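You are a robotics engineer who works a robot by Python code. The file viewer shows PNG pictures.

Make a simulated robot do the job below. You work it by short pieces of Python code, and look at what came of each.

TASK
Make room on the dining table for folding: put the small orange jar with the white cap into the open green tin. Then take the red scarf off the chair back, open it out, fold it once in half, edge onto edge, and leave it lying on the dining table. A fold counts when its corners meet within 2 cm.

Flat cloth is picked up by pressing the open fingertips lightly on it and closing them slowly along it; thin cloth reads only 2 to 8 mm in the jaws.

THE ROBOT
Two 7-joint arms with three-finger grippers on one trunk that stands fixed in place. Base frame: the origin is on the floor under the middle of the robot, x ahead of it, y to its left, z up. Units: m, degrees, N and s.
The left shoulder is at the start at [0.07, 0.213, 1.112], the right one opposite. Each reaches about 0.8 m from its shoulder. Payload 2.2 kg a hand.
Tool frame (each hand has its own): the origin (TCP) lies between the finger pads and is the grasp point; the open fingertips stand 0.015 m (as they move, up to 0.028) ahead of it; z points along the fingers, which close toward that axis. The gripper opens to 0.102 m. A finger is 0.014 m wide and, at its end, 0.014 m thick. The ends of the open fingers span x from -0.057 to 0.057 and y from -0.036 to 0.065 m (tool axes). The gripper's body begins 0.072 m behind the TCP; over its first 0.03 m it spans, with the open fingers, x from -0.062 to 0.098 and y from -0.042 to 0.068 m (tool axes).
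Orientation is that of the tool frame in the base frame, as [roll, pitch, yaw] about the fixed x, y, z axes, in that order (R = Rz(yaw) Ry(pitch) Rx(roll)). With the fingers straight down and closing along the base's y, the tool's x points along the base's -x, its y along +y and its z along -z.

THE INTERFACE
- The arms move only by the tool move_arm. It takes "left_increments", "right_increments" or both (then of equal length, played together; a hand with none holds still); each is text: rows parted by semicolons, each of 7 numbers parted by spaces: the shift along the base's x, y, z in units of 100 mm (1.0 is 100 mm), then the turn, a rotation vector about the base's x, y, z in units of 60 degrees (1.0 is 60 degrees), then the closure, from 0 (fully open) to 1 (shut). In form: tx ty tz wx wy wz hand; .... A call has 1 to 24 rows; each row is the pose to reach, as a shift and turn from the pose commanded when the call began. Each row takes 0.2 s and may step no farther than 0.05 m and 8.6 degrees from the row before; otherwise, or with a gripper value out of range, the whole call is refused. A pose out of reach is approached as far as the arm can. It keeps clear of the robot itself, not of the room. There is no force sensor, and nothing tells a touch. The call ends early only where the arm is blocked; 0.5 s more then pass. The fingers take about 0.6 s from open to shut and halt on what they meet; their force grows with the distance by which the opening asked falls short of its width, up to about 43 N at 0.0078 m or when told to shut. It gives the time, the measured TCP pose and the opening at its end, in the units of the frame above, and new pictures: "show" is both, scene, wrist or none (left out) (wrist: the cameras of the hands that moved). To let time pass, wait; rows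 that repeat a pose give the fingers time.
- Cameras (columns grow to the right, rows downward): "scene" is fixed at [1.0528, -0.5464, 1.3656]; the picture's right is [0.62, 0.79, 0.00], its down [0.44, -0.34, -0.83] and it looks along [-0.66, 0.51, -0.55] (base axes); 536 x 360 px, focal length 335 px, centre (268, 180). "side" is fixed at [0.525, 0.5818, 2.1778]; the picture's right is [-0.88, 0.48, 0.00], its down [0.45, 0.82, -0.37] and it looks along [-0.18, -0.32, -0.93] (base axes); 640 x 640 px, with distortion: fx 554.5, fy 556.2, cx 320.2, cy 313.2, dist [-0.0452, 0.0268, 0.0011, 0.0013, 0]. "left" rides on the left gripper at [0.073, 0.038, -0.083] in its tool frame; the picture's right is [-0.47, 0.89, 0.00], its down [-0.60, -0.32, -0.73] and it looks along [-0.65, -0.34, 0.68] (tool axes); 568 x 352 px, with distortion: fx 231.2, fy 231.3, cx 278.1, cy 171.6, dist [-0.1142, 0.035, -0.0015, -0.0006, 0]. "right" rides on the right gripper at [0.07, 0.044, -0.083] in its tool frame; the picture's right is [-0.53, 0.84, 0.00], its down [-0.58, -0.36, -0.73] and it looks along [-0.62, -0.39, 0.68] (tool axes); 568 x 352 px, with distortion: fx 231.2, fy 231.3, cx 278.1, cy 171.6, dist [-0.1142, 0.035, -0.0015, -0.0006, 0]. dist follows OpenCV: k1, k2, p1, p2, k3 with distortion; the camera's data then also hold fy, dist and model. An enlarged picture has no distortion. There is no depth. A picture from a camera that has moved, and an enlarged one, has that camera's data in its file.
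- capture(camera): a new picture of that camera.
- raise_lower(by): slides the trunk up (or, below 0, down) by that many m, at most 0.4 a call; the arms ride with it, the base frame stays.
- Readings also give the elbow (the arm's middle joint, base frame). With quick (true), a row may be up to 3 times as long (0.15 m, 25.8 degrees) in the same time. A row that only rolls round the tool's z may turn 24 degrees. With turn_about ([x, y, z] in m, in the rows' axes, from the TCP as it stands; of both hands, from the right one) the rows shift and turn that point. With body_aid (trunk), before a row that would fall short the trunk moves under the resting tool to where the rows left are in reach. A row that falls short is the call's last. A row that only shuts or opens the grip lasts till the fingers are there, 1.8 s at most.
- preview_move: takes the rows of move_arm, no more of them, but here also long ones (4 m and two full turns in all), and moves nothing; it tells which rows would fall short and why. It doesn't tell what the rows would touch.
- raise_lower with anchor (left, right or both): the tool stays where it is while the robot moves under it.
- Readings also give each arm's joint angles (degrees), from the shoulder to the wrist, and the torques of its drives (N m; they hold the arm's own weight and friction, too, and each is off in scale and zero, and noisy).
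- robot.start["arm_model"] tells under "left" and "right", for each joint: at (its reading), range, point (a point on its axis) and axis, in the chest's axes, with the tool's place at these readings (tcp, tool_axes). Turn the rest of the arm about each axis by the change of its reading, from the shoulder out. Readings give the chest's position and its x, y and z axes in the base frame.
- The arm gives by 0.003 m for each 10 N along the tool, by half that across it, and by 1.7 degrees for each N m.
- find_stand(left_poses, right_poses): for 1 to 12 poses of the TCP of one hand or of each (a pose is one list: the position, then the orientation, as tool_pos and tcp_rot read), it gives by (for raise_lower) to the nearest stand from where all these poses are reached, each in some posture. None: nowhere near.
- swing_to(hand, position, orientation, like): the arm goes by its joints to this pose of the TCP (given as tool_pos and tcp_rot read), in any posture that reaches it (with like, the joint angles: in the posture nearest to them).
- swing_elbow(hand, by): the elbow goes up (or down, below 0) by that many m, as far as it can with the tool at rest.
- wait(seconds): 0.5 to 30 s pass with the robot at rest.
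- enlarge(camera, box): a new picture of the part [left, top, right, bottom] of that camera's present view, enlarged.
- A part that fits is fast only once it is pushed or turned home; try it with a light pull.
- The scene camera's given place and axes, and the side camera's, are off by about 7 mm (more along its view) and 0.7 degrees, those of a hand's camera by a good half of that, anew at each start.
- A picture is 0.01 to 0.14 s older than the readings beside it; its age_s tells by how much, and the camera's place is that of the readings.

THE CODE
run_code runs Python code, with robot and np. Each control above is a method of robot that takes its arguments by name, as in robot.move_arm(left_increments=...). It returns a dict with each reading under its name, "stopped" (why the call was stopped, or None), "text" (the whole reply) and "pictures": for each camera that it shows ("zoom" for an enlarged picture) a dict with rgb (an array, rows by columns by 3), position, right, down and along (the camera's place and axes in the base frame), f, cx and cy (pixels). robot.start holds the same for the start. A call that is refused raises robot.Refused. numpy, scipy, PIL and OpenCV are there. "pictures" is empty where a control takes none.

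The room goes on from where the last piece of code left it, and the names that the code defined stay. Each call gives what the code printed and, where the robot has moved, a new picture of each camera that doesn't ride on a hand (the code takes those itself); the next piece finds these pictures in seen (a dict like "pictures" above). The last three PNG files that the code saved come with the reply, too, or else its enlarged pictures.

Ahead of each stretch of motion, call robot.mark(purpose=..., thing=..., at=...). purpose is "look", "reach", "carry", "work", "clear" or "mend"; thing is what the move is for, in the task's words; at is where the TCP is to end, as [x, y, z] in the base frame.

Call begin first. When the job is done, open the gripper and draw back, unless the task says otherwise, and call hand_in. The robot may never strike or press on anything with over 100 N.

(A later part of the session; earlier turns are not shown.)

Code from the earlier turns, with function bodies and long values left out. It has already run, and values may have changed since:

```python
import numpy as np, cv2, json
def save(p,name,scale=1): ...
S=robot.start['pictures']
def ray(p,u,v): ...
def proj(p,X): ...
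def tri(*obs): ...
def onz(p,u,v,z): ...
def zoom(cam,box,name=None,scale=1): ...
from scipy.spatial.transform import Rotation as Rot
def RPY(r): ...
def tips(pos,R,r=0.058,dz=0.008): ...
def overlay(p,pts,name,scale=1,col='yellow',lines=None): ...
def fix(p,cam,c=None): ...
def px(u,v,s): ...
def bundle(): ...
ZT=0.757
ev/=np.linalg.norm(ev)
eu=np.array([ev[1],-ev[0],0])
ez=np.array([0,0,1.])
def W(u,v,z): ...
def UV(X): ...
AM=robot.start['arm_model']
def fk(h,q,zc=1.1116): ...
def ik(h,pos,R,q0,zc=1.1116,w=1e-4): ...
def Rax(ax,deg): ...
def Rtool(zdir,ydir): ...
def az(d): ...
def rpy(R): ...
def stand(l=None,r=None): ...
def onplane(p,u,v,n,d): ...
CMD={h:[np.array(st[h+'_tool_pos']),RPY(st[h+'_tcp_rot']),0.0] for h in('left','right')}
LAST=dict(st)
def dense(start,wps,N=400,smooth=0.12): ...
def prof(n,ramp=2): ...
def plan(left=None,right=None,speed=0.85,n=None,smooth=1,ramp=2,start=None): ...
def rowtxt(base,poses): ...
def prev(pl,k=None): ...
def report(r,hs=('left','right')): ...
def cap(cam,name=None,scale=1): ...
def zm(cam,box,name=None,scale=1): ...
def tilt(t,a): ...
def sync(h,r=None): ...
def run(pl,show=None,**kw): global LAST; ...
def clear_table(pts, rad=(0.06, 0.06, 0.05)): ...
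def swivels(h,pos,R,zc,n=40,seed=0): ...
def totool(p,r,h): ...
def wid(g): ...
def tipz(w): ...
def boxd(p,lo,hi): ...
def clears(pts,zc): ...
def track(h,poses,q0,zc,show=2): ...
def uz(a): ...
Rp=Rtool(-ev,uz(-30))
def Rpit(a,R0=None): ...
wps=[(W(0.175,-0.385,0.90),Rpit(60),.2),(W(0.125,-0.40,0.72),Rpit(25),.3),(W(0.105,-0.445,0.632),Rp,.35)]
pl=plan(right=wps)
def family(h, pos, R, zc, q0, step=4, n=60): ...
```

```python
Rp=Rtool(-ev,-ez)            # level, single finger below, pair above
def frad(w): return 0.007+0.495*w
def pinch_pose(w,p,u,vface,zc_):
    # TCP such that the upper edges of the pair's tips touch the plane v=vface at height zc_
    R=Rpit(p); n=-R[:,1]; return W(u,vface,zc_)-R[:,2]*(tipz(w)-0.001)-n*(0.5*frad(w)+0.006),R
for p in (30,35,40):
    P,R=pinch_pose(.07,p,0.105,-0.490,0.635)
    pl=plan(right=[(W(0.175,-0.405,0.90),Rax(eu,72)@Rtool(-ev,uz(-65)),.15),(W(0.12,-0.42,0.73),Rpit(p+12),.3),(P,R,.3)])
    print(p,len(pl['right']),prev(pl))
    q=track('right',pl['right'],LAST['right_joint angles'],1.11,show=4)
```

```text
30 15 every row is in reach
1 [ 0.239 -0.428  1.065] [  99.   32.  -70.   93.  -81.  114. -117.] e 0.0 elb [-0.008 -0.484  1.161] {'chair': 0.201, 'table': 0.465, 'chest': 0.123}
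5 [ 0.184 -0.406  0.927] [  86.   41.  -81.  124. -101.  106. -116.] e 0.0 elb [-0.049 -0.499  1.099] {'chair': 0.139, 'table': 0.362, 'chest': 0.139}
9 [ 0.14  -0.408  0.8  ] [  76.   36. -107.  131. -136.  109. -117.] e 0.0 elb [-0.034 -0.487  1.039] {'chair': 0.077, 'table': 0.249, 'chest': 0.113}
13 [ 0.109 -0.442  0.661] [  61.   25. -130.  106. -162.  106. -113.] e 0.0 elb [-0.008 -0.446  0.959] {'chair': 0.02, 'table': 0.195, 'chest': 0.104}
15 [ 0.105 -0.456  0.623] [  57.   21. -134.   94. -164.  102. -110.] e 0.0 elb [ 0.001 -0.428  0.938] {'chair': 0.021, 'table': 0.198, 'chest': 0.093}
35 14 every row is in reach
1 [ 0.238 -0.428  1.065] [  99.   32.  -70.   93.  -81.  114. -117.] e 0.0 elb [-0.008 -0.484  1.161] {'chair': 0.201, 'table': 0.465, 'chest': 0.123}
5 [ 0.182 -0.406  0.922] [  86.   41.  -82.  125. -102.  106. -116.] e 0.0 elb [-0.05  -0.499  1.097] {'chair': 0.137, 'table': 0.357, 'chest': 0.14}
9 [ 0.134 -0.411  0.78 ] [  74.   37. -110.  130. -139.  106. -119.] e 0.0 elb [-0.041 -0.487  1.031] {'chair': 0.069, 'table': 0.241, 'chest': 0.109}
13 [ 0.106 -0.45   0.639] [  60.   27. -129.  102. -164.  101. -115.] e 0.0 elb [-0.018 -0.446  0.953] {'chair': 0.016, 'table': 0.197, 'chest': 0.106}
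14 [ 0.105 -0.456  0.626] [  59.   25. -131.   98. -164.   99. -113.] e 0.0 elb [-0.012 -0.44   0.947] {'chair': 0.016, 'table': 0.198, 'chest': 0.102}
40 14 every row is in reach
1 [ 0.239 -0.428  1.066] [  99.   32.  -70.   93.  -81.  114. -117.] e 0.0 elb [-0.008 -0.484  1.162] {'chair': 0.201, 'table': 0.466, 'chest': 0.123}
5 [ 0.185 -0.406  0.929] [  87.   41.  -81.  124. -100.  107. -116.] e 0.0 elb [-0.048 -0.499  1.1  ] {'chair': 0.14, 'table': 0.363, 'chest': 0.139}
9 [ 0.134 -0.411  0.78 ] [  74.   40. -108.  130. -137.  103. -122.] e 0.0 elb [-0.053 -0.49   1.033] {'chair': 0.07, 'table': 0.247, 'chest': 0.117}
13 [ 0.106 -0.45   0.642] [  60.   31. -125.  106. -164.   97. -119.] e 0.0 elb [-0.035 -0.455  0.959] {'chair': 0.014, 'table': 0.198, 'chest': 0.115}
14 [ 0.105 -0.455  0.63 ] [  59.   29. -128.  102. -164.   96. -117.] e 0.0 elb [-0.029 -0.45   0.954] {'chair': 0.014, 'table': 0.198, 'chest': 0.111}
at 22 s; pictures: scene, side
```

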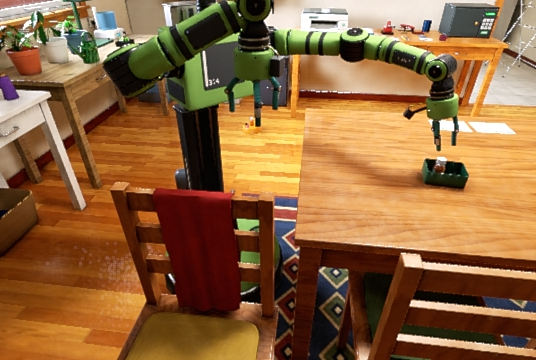

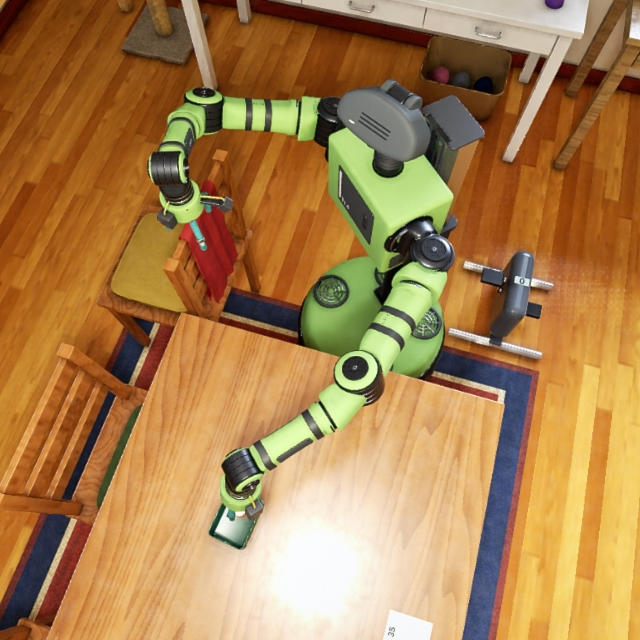

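```python
def shifted(st_,dz): return {h:[v[0]+ez*dz,v[1],v[2]] for h,v in st_.items()}
def prev_at(pl,dz): return prev({h:[(p-ez*dz,R,g) for p,R,g in ps] for h,ps in pl.items()})
for dz in (0.06,0.10):
    P,R=pinch_pose(.07,35,0.105,-0.490,0.635)
    pl=plan(right=[(W(0.175,-0.405,0.93),Rax(eu,72)@Rtool(-ev,uz(-65)),.15),(W(0.12,-0.42,0.73),Rpit(47),.3),(P,R,.3)],start=shifted(CMD,dz))
    print(dz,len(pl['right']),prev_at(pl,dz))
    qp=track('right',pl['right'],LAST['right_joint angles'],1.11+dz,show=5)
# left: scoop pose family
def Rsc(up,single_top=True): return Rax(eu,-up)@Rtool(-ev,ez if single_top else -ez)
print('left now',LAST['left_joint angles'],UV(CMD['left'][1].T).round(2))
for zc in(1.2,):
    sol=swivels('left',W(0.47,-0.20,1.0),Rsc(45),zc,24)
    for q in sorted(sol,key=lambda q:q[2]): print(q.round(0),UV(fk('left',q,zc)[2][3]).round(3),clears(fk('left',q,zc)[2],zc))
sc0=fix(S['scene'],'scene'); si0=fix(S['side'],'side')
print('other chair post',UV(tri((sc0,410,258),(si0,66,350))[0]),'paper',UV(onz(si0,389,611,ZT)),UV(onz(si0,433,622,ZT)))
```

```text
0.06 15 every row is in reach
1 [ 0.239 -0.428  1.125] [  99.   32.  -70.   93.  -81.  114. -117.] e 0.0 elb [-0.008 -0.484  1.221] {'chair': 0.26, 'table': 0.518, 'chest': 0.123}
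6 [ 0.178 -0.405  0.942] [  82.   41.  -86.  126. -109.  103. -116.] e 0.0 elb [-0.054 -0.498  1.138] {'chair': 0.178, 'table': 0.377, 'chest': 0.14}
11 [ 0.123 -0.417  0.743] [  65.   32. -121.  116. -155.  100. -119.] e 0.0 elb [-0.029 -0.465  1.041] {'chair': 0.077, 'table': 0.222, 'chest': 0.114}
15 [ 0.105 -0.456  0.626] [  52.   18. -134.   82. -164.   91. -110.] e 0.0 elb [ 0.001 -0.409  0.975] {'chair': 0.057, 'table': 0.198, 'chest': 0.083}
0.1 16 every row is in reach
1 [ 0.24  -0.428  1.165] [  99.   32.  -70.   93.  -81.  114. -117.] e 0.0 elb [-0.007 -0.484  1.261] {'chair': 0.3, 'table': 0.553, 'chest': 0.123}
6 [ 0.188 -0.406  0.981] [  82.   41.  -85.  123. -107.  102. -116.] e 0.0 elb [-0.05  -0.497  1.176] {'chair': 0.216, 'table': 0.41, 'chest': 0.139}
11 [ 0.133 -0.412  0.782] [  64.   33. -117.  115. -151.   97. -118.] e 0.0 elb [-0.034 -0.466  1.081] {'chair': 0.111, 'table': 0.242, 'chest': 0.12}
16 [ 0.105 -0.456  0.626] [  47.   14. -135.   69. -164.   84. -110.] e 0.0 elb [ 0.006 -0.38   0.991] {'chair': 0.087, 'table': 0.198, 'chest': 0.068}
left now [95.8, 36.1, -110.7, 34.4, -79.7, 69.5, -115.2] [[-0.9  -0.38 -0.21]
 [-0.35  0.92 -0.18]
 [ 0.26 -0.09 -0.96]]
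[ 40.  51. -89.  85.  57.  84. -91.] [0.449 0.158 1.036] {'chair': 0.432, 'table': 0.042, 'chest': 0.15}
[ 15.  44. -49.  85.  34.  70. -77.] [0.392 0.185 0.981] {'chair': 0.432, 'table': 0.042, 'chest': 0.139}
[  3.  32. -24.  85.  10.  64. -60.] [0.335 0.179 0.94 ] {'chair': 0.432, 'table': 0.042, 'chest': 0.115}
[  2.  28. -19.  85.   4.  63. -56.] [0.32  0.173 0.931] {'chair': 0.432, 'table': 0.042, 'chest': 0.107}
[  2.  -4.  21.  85. 134. -77. 159.] [0.22  0.066 0.9  ] {'chair': 0.432, 'table': 0.042, 'chest': 0.027}
[ 17. -23.  53.  85. -74.  99.  -8.] [ 0.203 -0.037  0.931] {'chair': 0.402, 'table': 0.042, 'chest': -0.03}
[ 17. -23.  53.  85. -74.  99.  -8.] [ 0.203 -0.037  0.931] {'chair': 0.402, 'table': 0.042, 'chest': -0.03}
[ 17. -23.  53.  85. 106. -99. 172.] [ 0.203 -0.037  0.931] {'chair': 0.402, 'table': 0.042, 'chest': -0.03}
[ 17. -23.  53.  85. 106. -99. 172.] [ 0.203 -0.037  0.931] {'chair': 0.402, 'table': 0.042, 'chest': -0.03}
other chair post [ 0.5684 -0.6751  0.9032] paper [0.8997 0.2316 0.757 ] [0.8929 0.3327 0.757 ]
at 22 s; pictures: scene, side
```

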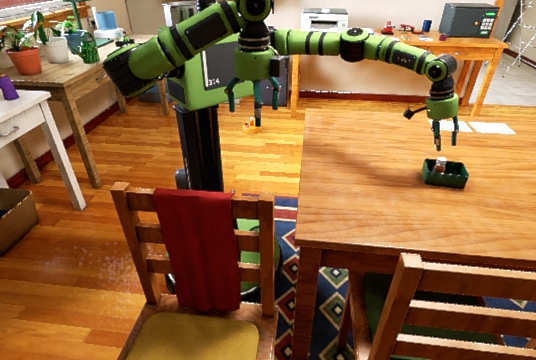

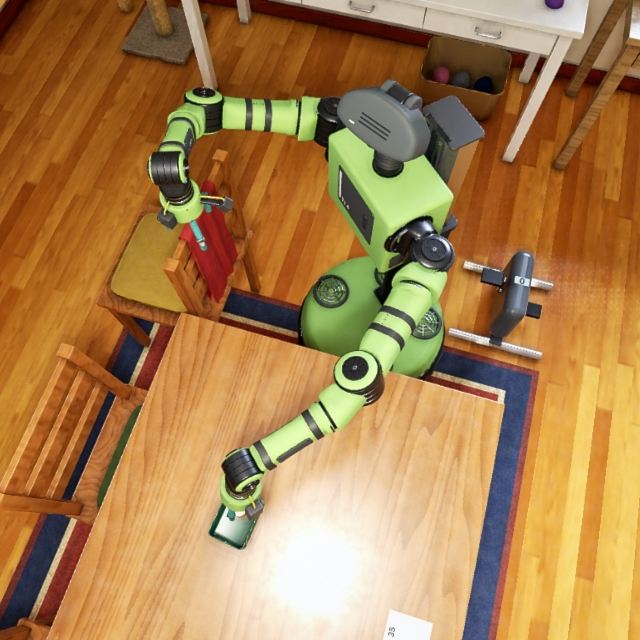

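```python
def lift(dz):
    global LAST
    z0=LAST['chest position'][2]; r=robot.raise_lower(by=dz); LAST=r
    for h in CMD: CMD[h][0]=CMD[h][0]+ez*dz
    report(r); return r
P,R=pinch_pose(.07,35,0.105,-0.486,0.635)
robot.mark(purpose='reach',thing='red scarf on the chair back',at=list(map(float,P)))
lift(0.08)
pl=plan(right=[(W(0.175,-0.405,0.94),Rax(eu,72)@Rtool(-ev,uz(-65)),.15),(W(0.12,-0.42,0.73),Rpit(47),.3),(P,R,.3)])
t=prev(pl); print(len(pl['right']),t)
if 'every row' in t:
    r=run(pl); pr=cap('right','a.png',2); k1=zm('side',[170,170,290,320],'b.png',1.5)
```

```text
left uvz [ 0.7776 -0.1534  0.9798] err mm [ 0.1 -0.5 -2. ] deg 0.1 w 0.0434 q [94.3, 36.1, -107.4, 33.8, -82.4, 69.9, -115.3] elbow [0.4955 0.0291 1.207 ] tq [18.31, -0.78, 4.3, -3.16, -0.21, -0.11, 0.1]
right uvz [ 0.2441 -0.4308  1.1563] err mm [ 0.4  0.3 -1.3] deg 0.1 w 0.0997 q [99.6, 30.7, -69.8, 90.1, -80.8, 114.9, -117.0] elbow [-0.004  -0.484   1.2501] tq [13.8, -1.84, 6.35, -0.85, -0.3, -0.29, -0.35]
t 23.9 chest [0.001, 0.0002, 1.1928] stopped None
16 every row is in reach
right uvz [ 0.1019 -0.4538  0.6251] err mm [-0.6 -3.9 -1.3] deg 0.3 w 0.0695 q [51.1, 13.6, -139.5, 75.1, -160.2, 86.6, -106.3] elbow [ 0.015  -0.3891  0.9894] tq [8.43, -1.54, 2.32, 0.78, -0.7, 0.84, -0.37]
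t 27.7 chest [-0.0006, -0.0006, 1.1919] stopped None
at 28 s; pictures: scene, side, a.png, b.png
```

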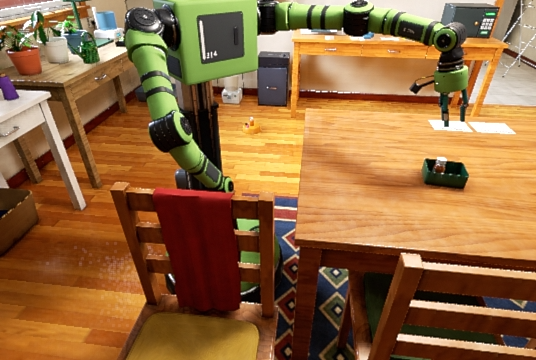

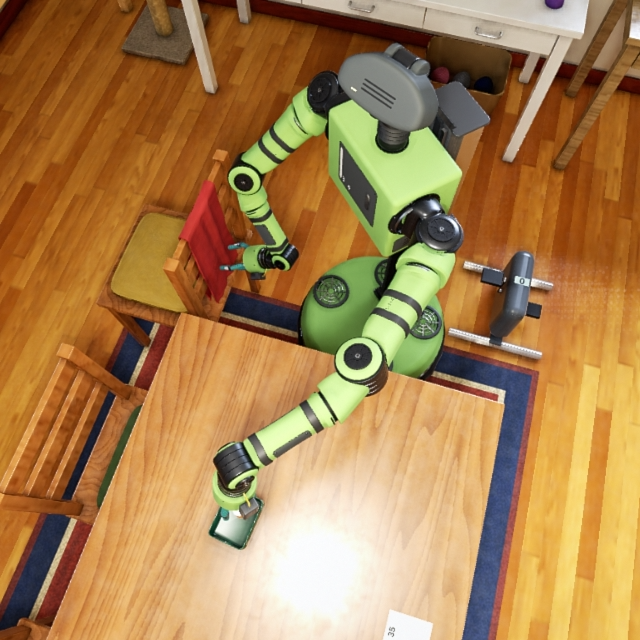

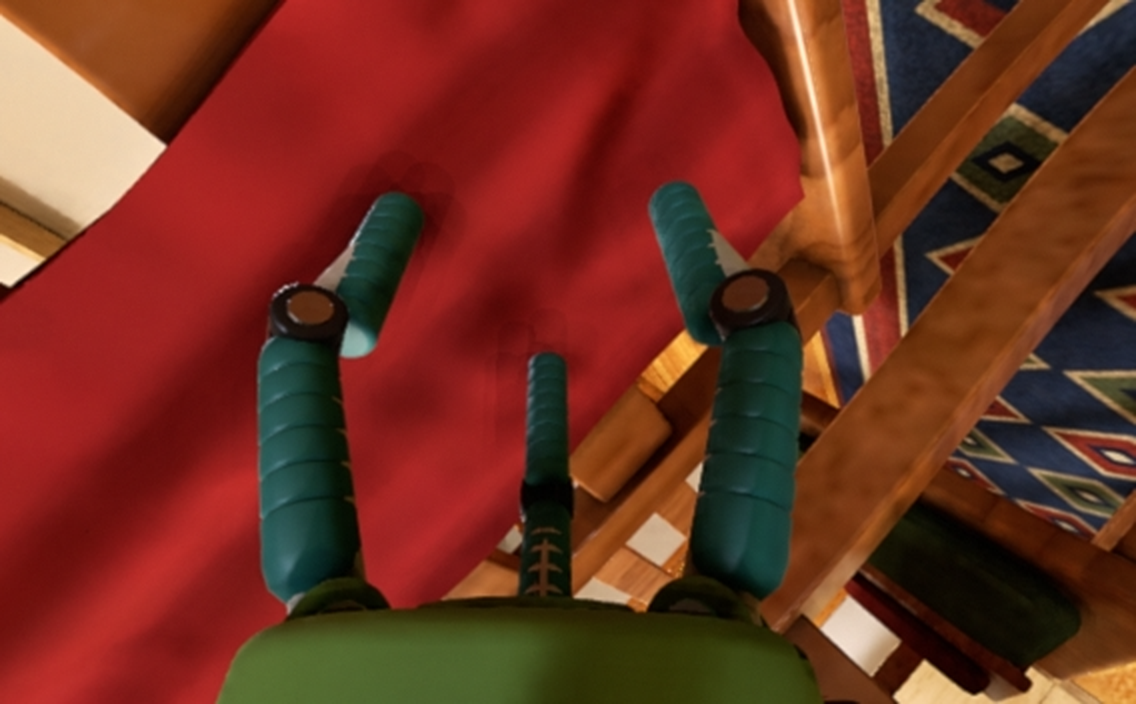

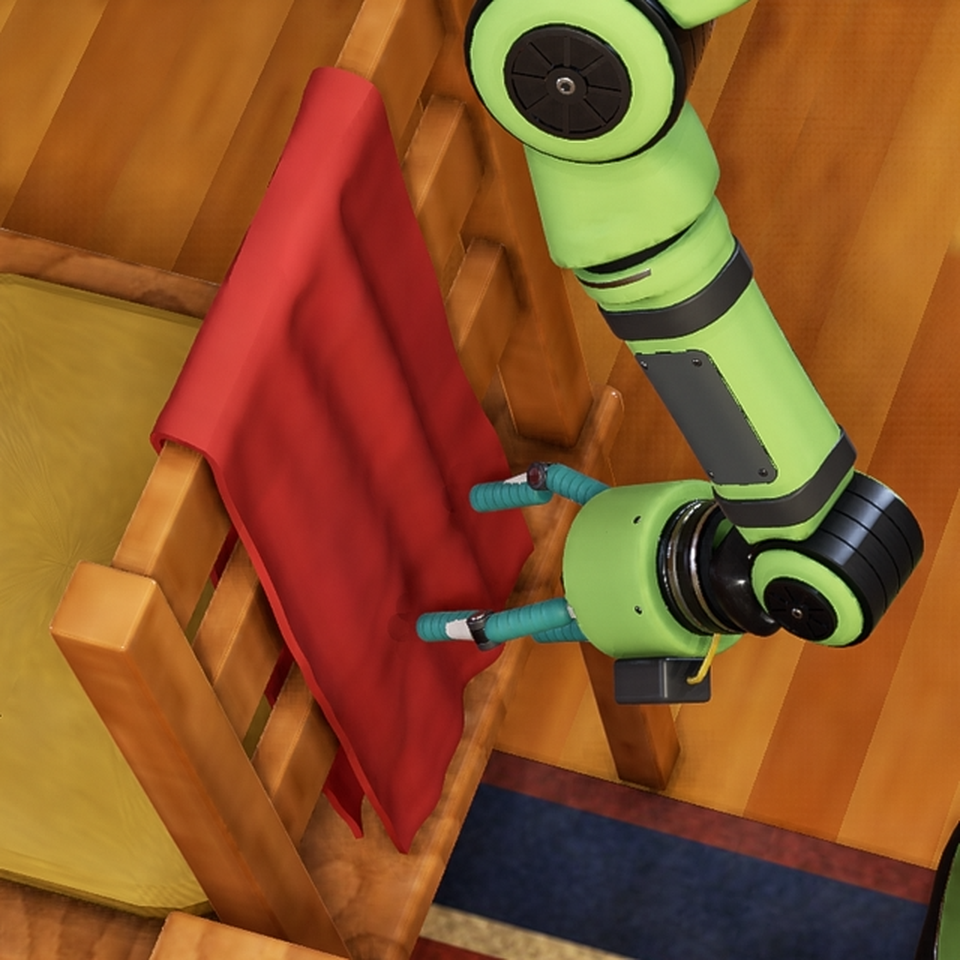

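```python
def slatlines(vb=-0.511,vf=-0.529,z0=0.600,z1=0.657):
    us=np.linspace(-.062,.265,30); L=[]
    for v,z in((vb,z0),(vb,z1),(vf,z1)): L.append([W(u,v,z) for u in us])
    for u in(-.062,.265): L.append([W(u,vb,z0),W(u,vb,z1),W(u,vf,z1)])
    return L
def mytips(h,r=None,dz=0):
    r=r or LAST; w=r[h+'_gripper_width']; return tips(r[h+'_tool_pos'],RPY(r[h+'_tcp_rot']),frad(w),tipz(w)+dz)
k1=zm('side',[180,195,260,310]); overlay(k1,mytips('right'),'b.png',1.7,lines=slatlines())
overlay(pr,mytips('right'),'a.png',2,lines=slatlines())
k2=zm('scene',[120,220,280,300]); overlay(k2,None,'c.png',2,lines=slatlines(vb=-0.529,vf=-0.511))
print(UV(mytips('right')))
```

```text
[[ 0.1018 -0.4503  0.5771]
 [ 0.1377 -0.4857  0.6281]
 [ 0.066  -0.4856  0.6283]]
at 28 s; pictures: b.png, a.png, c.png
```

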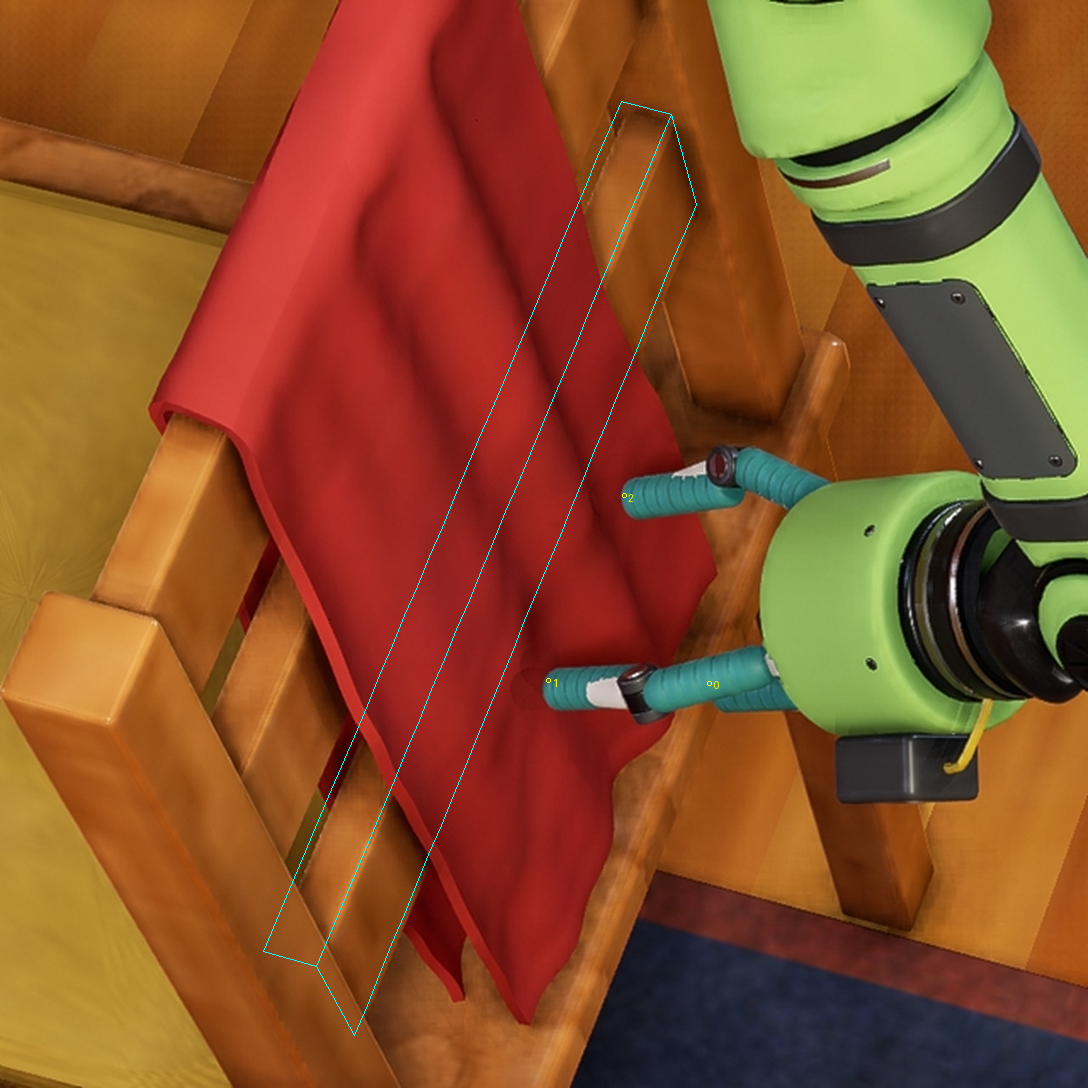

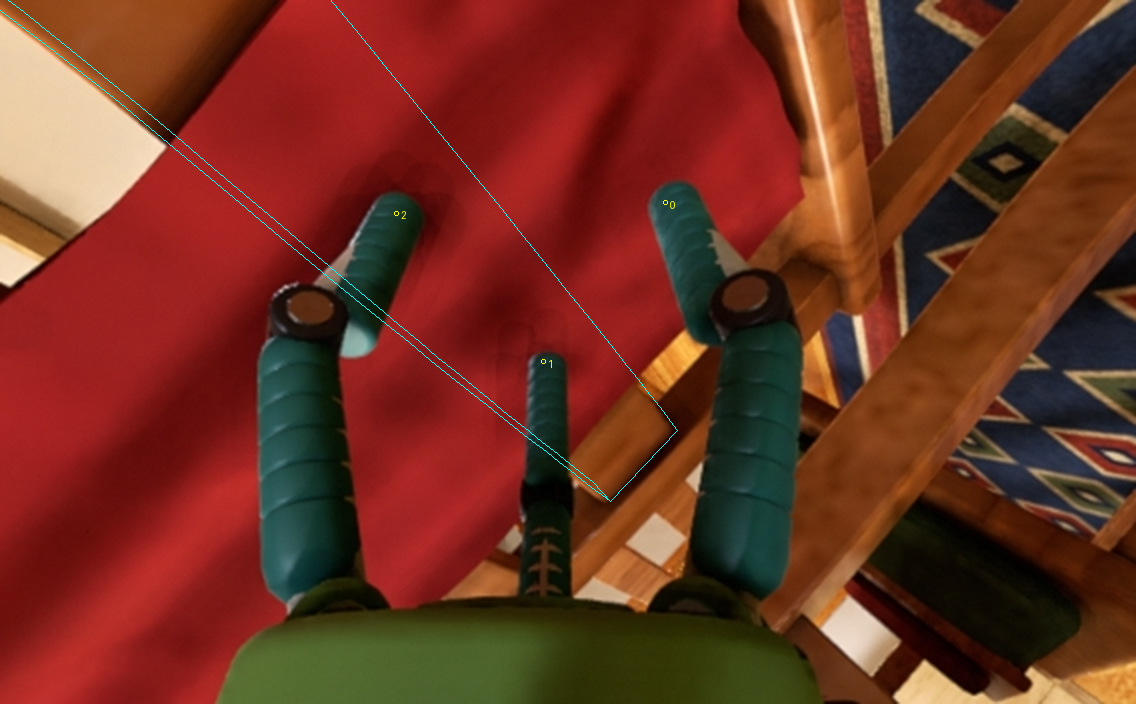

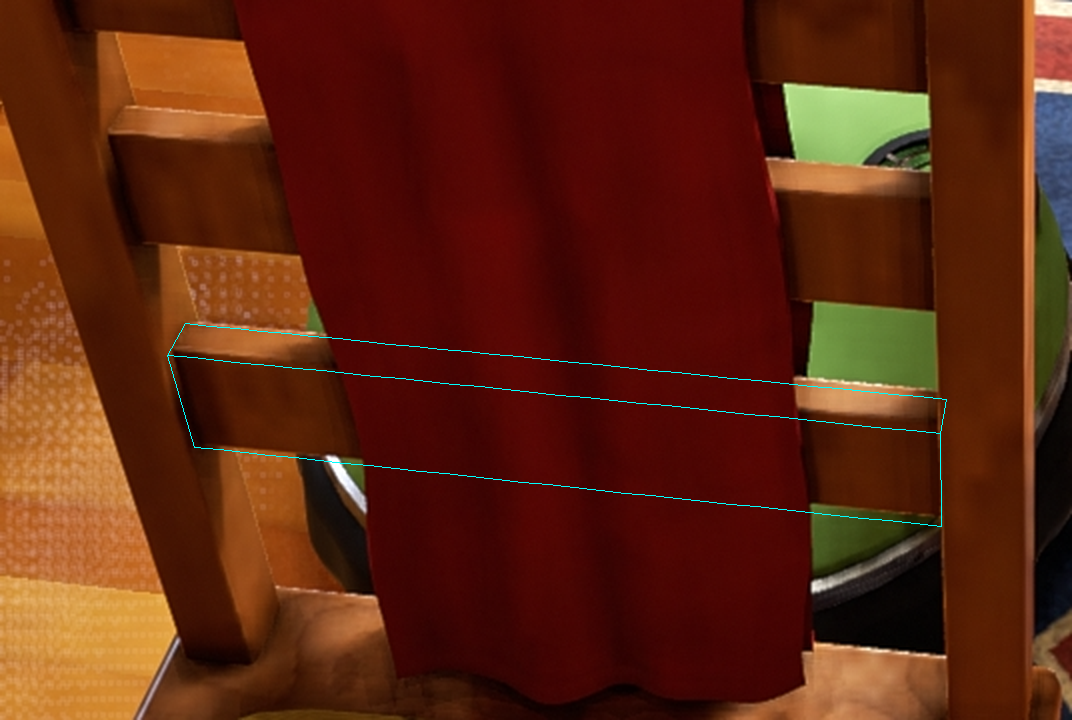

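```python
sync('right'); tq0=np.array(LAST['right_joint torques'])
P,R=pinch_pose(.07,35,0.104,-0.5090,0.633)
pl=plan(right=[(P,R,.3)],n=4,ramp=1); t=prev(pl); print(t)
robot.mark(purpose='reach',thing='red scarf on the chair back',at=list(map(float,P)))
r=run(pl); print('dtq',(np.array(r['right_joint torques'])-tq0).round(2), 'uv err',UV(np.array(r['right_tool_pos'])-P))
def jac(h,q,zc=1.2):
    p,Rq,_=fk(h,q,zc); M=[]
    for i in range(7):
        d=np.zeros(7); d[i]=.01; M.append((fk(h,np.array(q)+d,zc)[0]-p)/np.radians(.01))
    return np.array(M)
print('torque per 10 N toward -v',(jac('right',r['right_joint angles'])@(-ev*10)).round(2))
pr=cap('right','a.png',2); k1=zm('side',[180,195,260,310]); overlay(k1,mytips('right'),'b.png',1.7,lines=slatlines())
```

```text
every row is in reach
right uvz [ 0.106  -0.4723  0.6256] err mm [-0.1  2.9  1.2] deg 0.1 w 0.0695 q [52.2, 14.5, -139.6, 73.5, -160.0, 83.7, -107.5] elbow [ 0.0131 -0.3969  0.9938] tq [10.18, -0.25, 2.18, -0.46, -0.89, 0.8, -0.35]
t 28.7 chest [-0.0007, -0.0005, 1.1919] stopped None
dtq [ 1.75  1.29 -0.14 -1.24 -0.19 -0.04  0.02] uv err [0.002  0.0022 0.0012]
torque per 10 N toward -v [ 3.99  4.09 -0.84 -3.69 -0.37  1.16 -0.  ]
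at 29 s; pictures: scene, side, a.png, b.png
```

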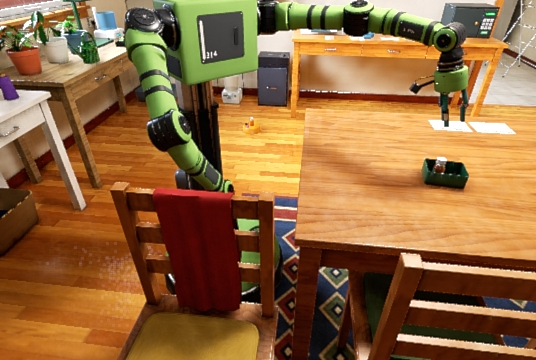

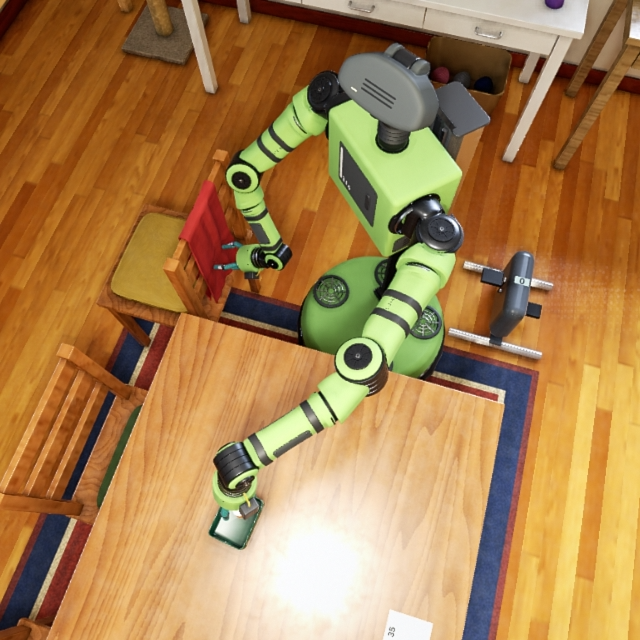

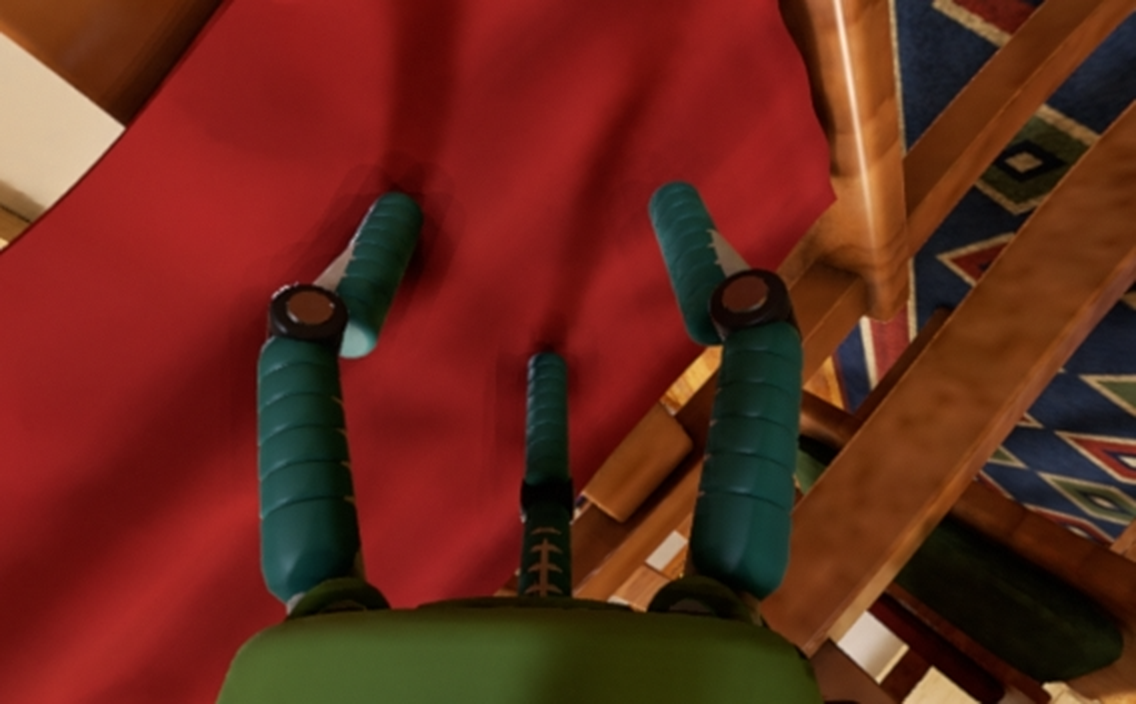

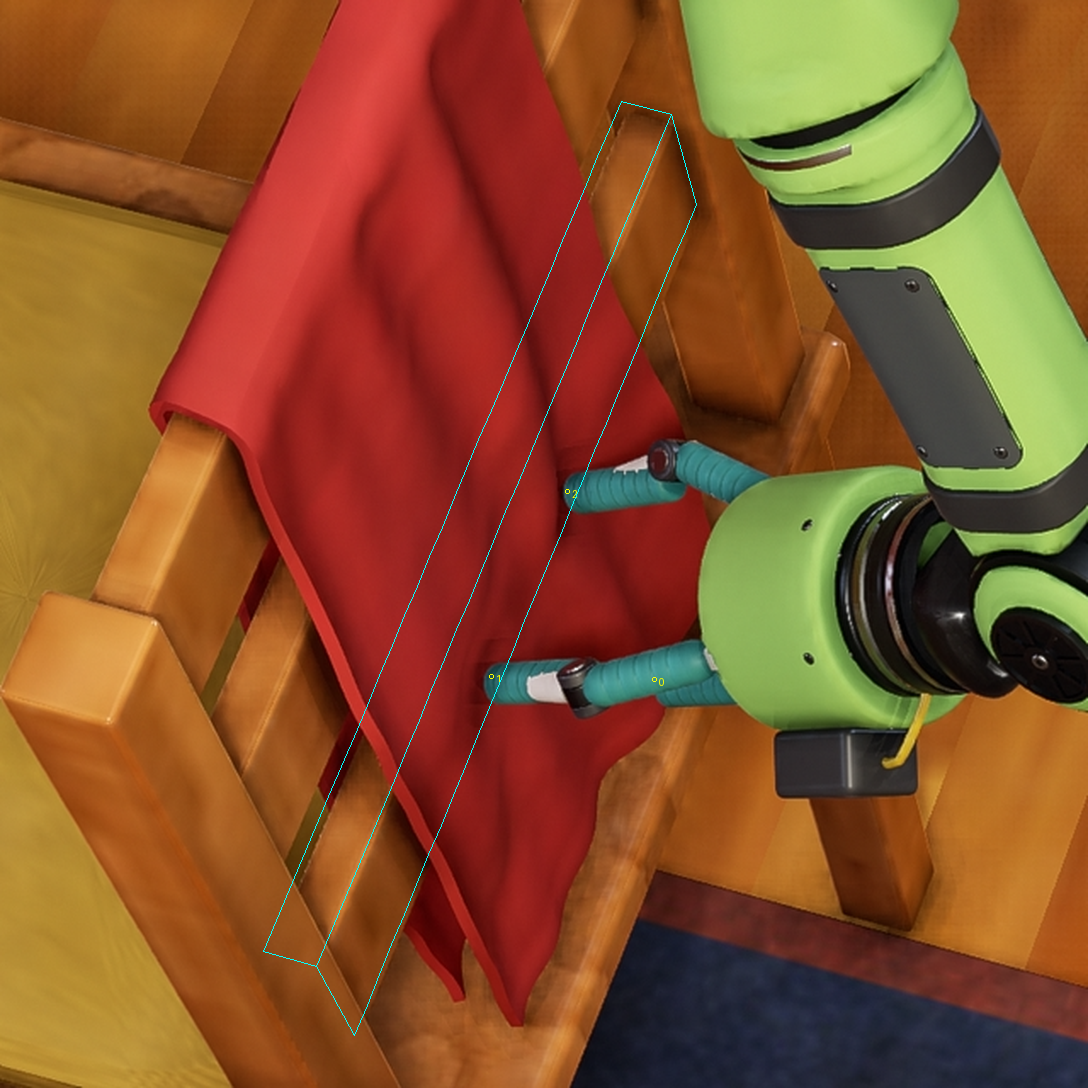

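```python
def gof(w): return float(np.clip(1-(w+0.0015*(w<0.05))/0.1,0,1))
rows=[(*pinch_pose(.07,35,0.104,-0.5110,0.633),.3)]
for w in np.linspace(.07,.007,10)[1:]:
    rows.append((*pinch_pose(w,35,0.104,-0.5112,0.633),gof(w)))
rows.append((*pinch_pose(.007,35,0.104,-0.5108,0.633),1.0))
t=prev({'right':rows}); print(t)
robot.mark(purpose='reach',thing='red scarf on the chair back',at=list(map(float,rows[-1][0])))
r=run({'right':rows}); print('dtq',(np.array(r['right_joint torques'])-tq0).round(2), 'uv err',UV(np.array(r['right_tool_pos'])-CMD['right'][0]))
pr=cap('right','a.png',2); k1=zm('side',[180,195,260,310]); overlay(k1,mytips('right'),'b.png',1.7,lines=slatlines())
```

```text
every row is in reach
right uvz [ 0.1066 -0.4781  0.6391] err mm [-1.9  5.6  0.7] deg 0.8 w 0.0059 q [55.2, 16.5, -139.8, 77.9, -159.8, 83.7, -108.0] elbow [ 0.0129 -0.4107  1.0072] tq [12.29, 2.6, 1.43, -2.16, -0.93, 1.84, -0.3]
t 31.9 chest [-0.0003, -0.0002, 1.1915] stopped None
dtq [ 3.86  4.14 -0.89 -2.94 -0.23  1.    0.07] uv err [0.0026 0.0053 0.0007]
at 32 s; pictures: scene, side, a.png, b.png
```

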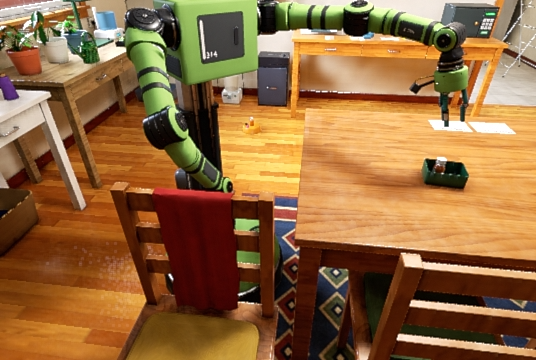

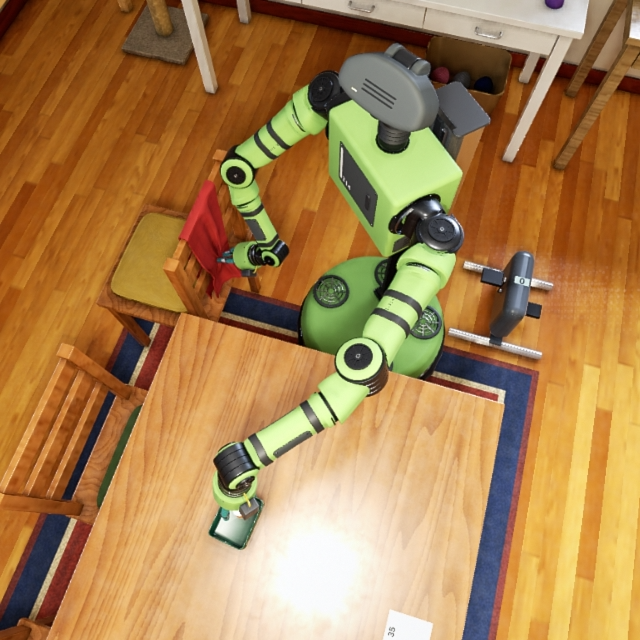

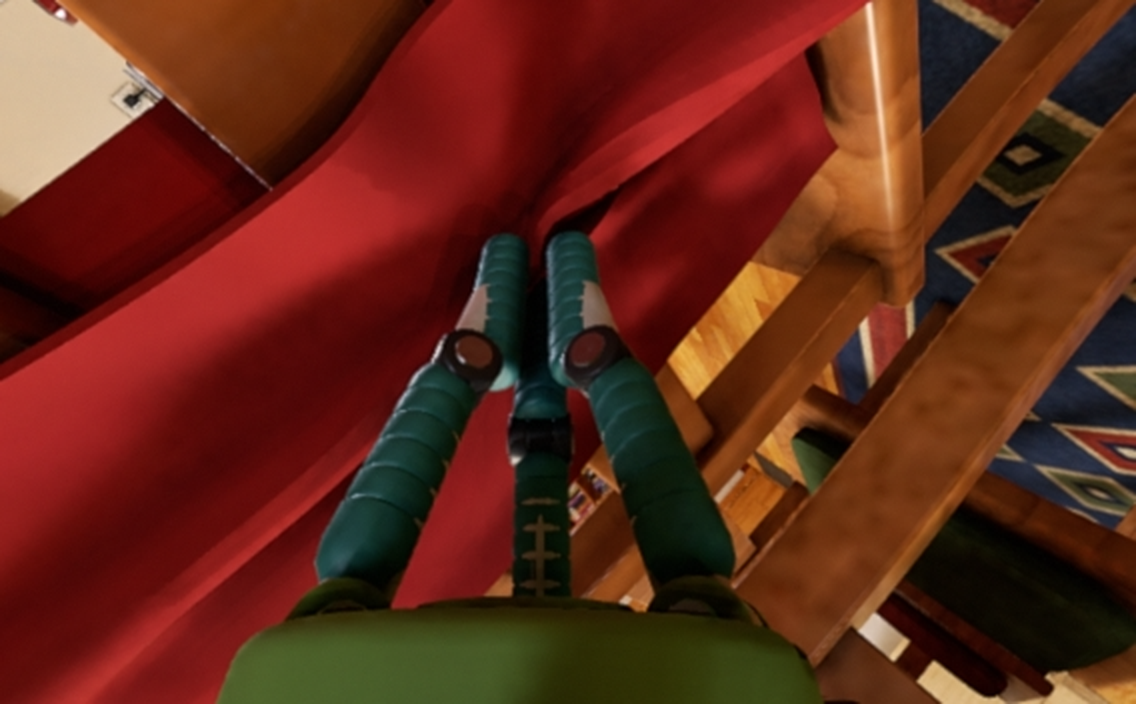

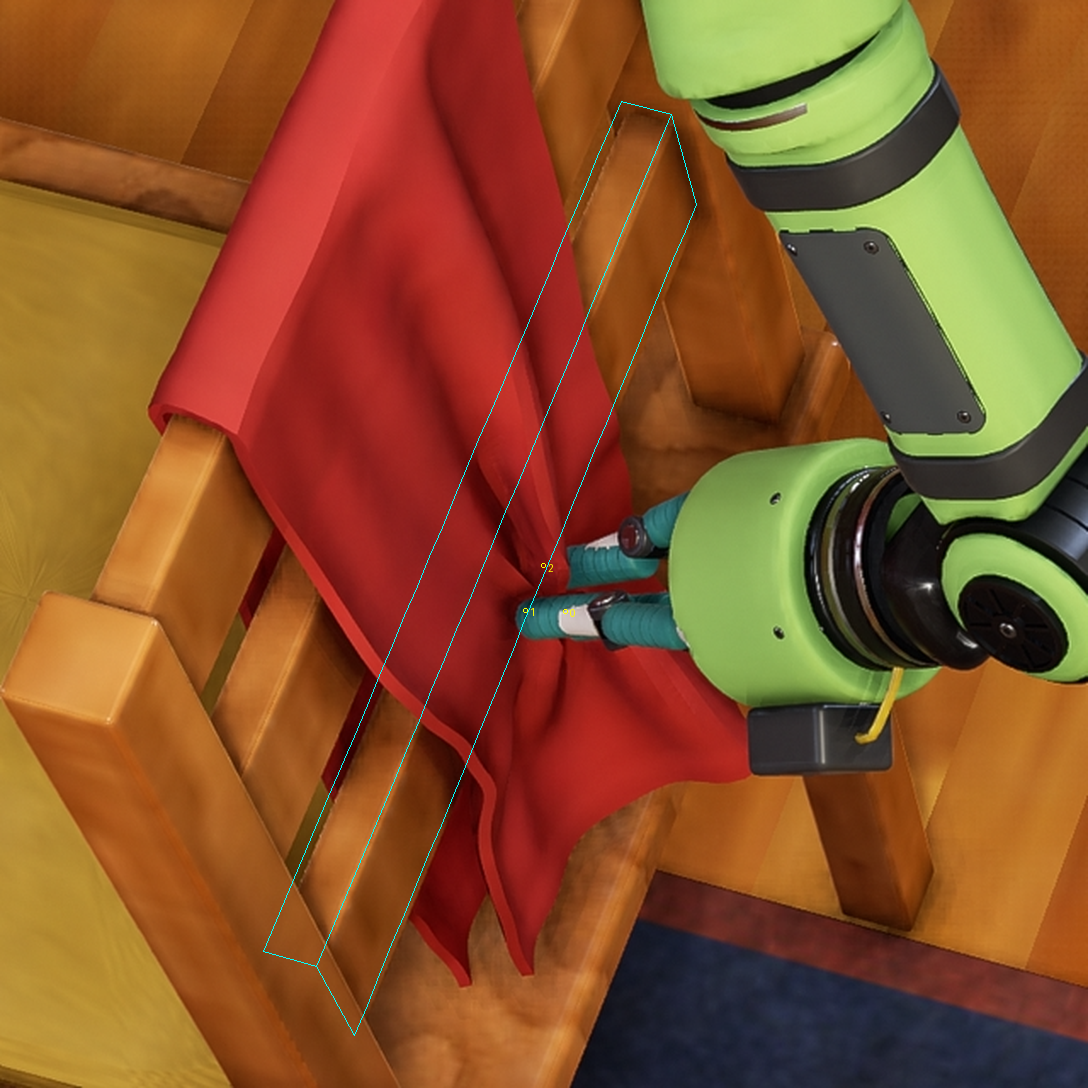

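```python
Ph=W(0.36,-0.40,1.14)
pl=plan(right=[(W(0.11,-0.44,0.69),Rpit(45),1),(W(0.15,-0.405,0.92),Rpit(72),1),(W(0.25,-0.40,1.09),Rpit(87),1),(Ph,Rpit(90),1)],speed=.7)
t=prev(pl); print(len(pl['right']),t)
q=track('right',pl['right'],LAST['right_joint angles'],1.19,show=4)
if 'every row' in t:
    robot.mark(purpose='carry',thing='red scarf off the chair back',at=list(map(float,Ph)))
    r=run(pl); pr=cap('right','a.png',2); k1=zm('side',[130,190,330,390],'b.png',1.5); k2=zm('scene',[130,40,400,260],'c.png',2)
```

```text
20 every row is in reach
1 [ 0.105 -0.475  0.646] [  57.   18. -140.   82. -160.   85. -108.] e 0.0 elb [ 0.012 -0.418  1.012] {'chair': 0.065, 'table': 0.199, 'chest': 0.086}
5 [ 0.124 -0.426  0.758] [  76.   29. -132.  116. -146.   88. -115.] e 0.0 elb [-0.005 -0.475  1.104] {'chair': 0.108, 'table': 0.237, 'chest': 0.118}
9 [ 0.144 -0.409  0.895] [  96.   41. -118.  131. -118.   84. -130.] e 0.0 elb [-0.053 -0.499  1.201] {'chair': 0.202, 'table': 0.346, 'chest': 0.141}
13 [ 0.194 -0.399  1.023] [ 108.   40. -102.  120.  -86.   88. -146.] e 0.0 elb [-0.053 -0.491  1.262] {'chair': 0.296, 'table': 0.452, 'chest': 0.136}
17 [ 0.294 -0.4    1.117] [ 112.   23.  -94.   87.  -72.   96. -161.] e 0.0 elb [ 0.024 -0.456  1.294] {'chair': 0.325, 'table': 0.525, 'chest': 0.103}
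20 [ 0.36 -0.4   1.14] [ 111.    9.  -94.   61.  -71.  100. -172.] e 0.0 elb [ 0.086 -0.413  1.297] {'chair': 0.338, 'table': 0.528, 'chest': 0.074}
right uvz [ 0.3635 -0.3972  1.1416] err mm [0.5 4.5 1.6] deg 0.3 w 0.0051 q [110.8, 7.9, -92.8, 60.0, -71.8, 100.4, -171.6] elbow [ 0.0915 -0.4098  1.2961] tq [14.79, 0.08, 5.35, -1.59, -0.44, -0.45, -0.24]
t 38.0 chest [-0.0002, 0.0017, 1.192] stopped None
at 39 s; pictures: scene, side, a.png, b.png, c.png
```

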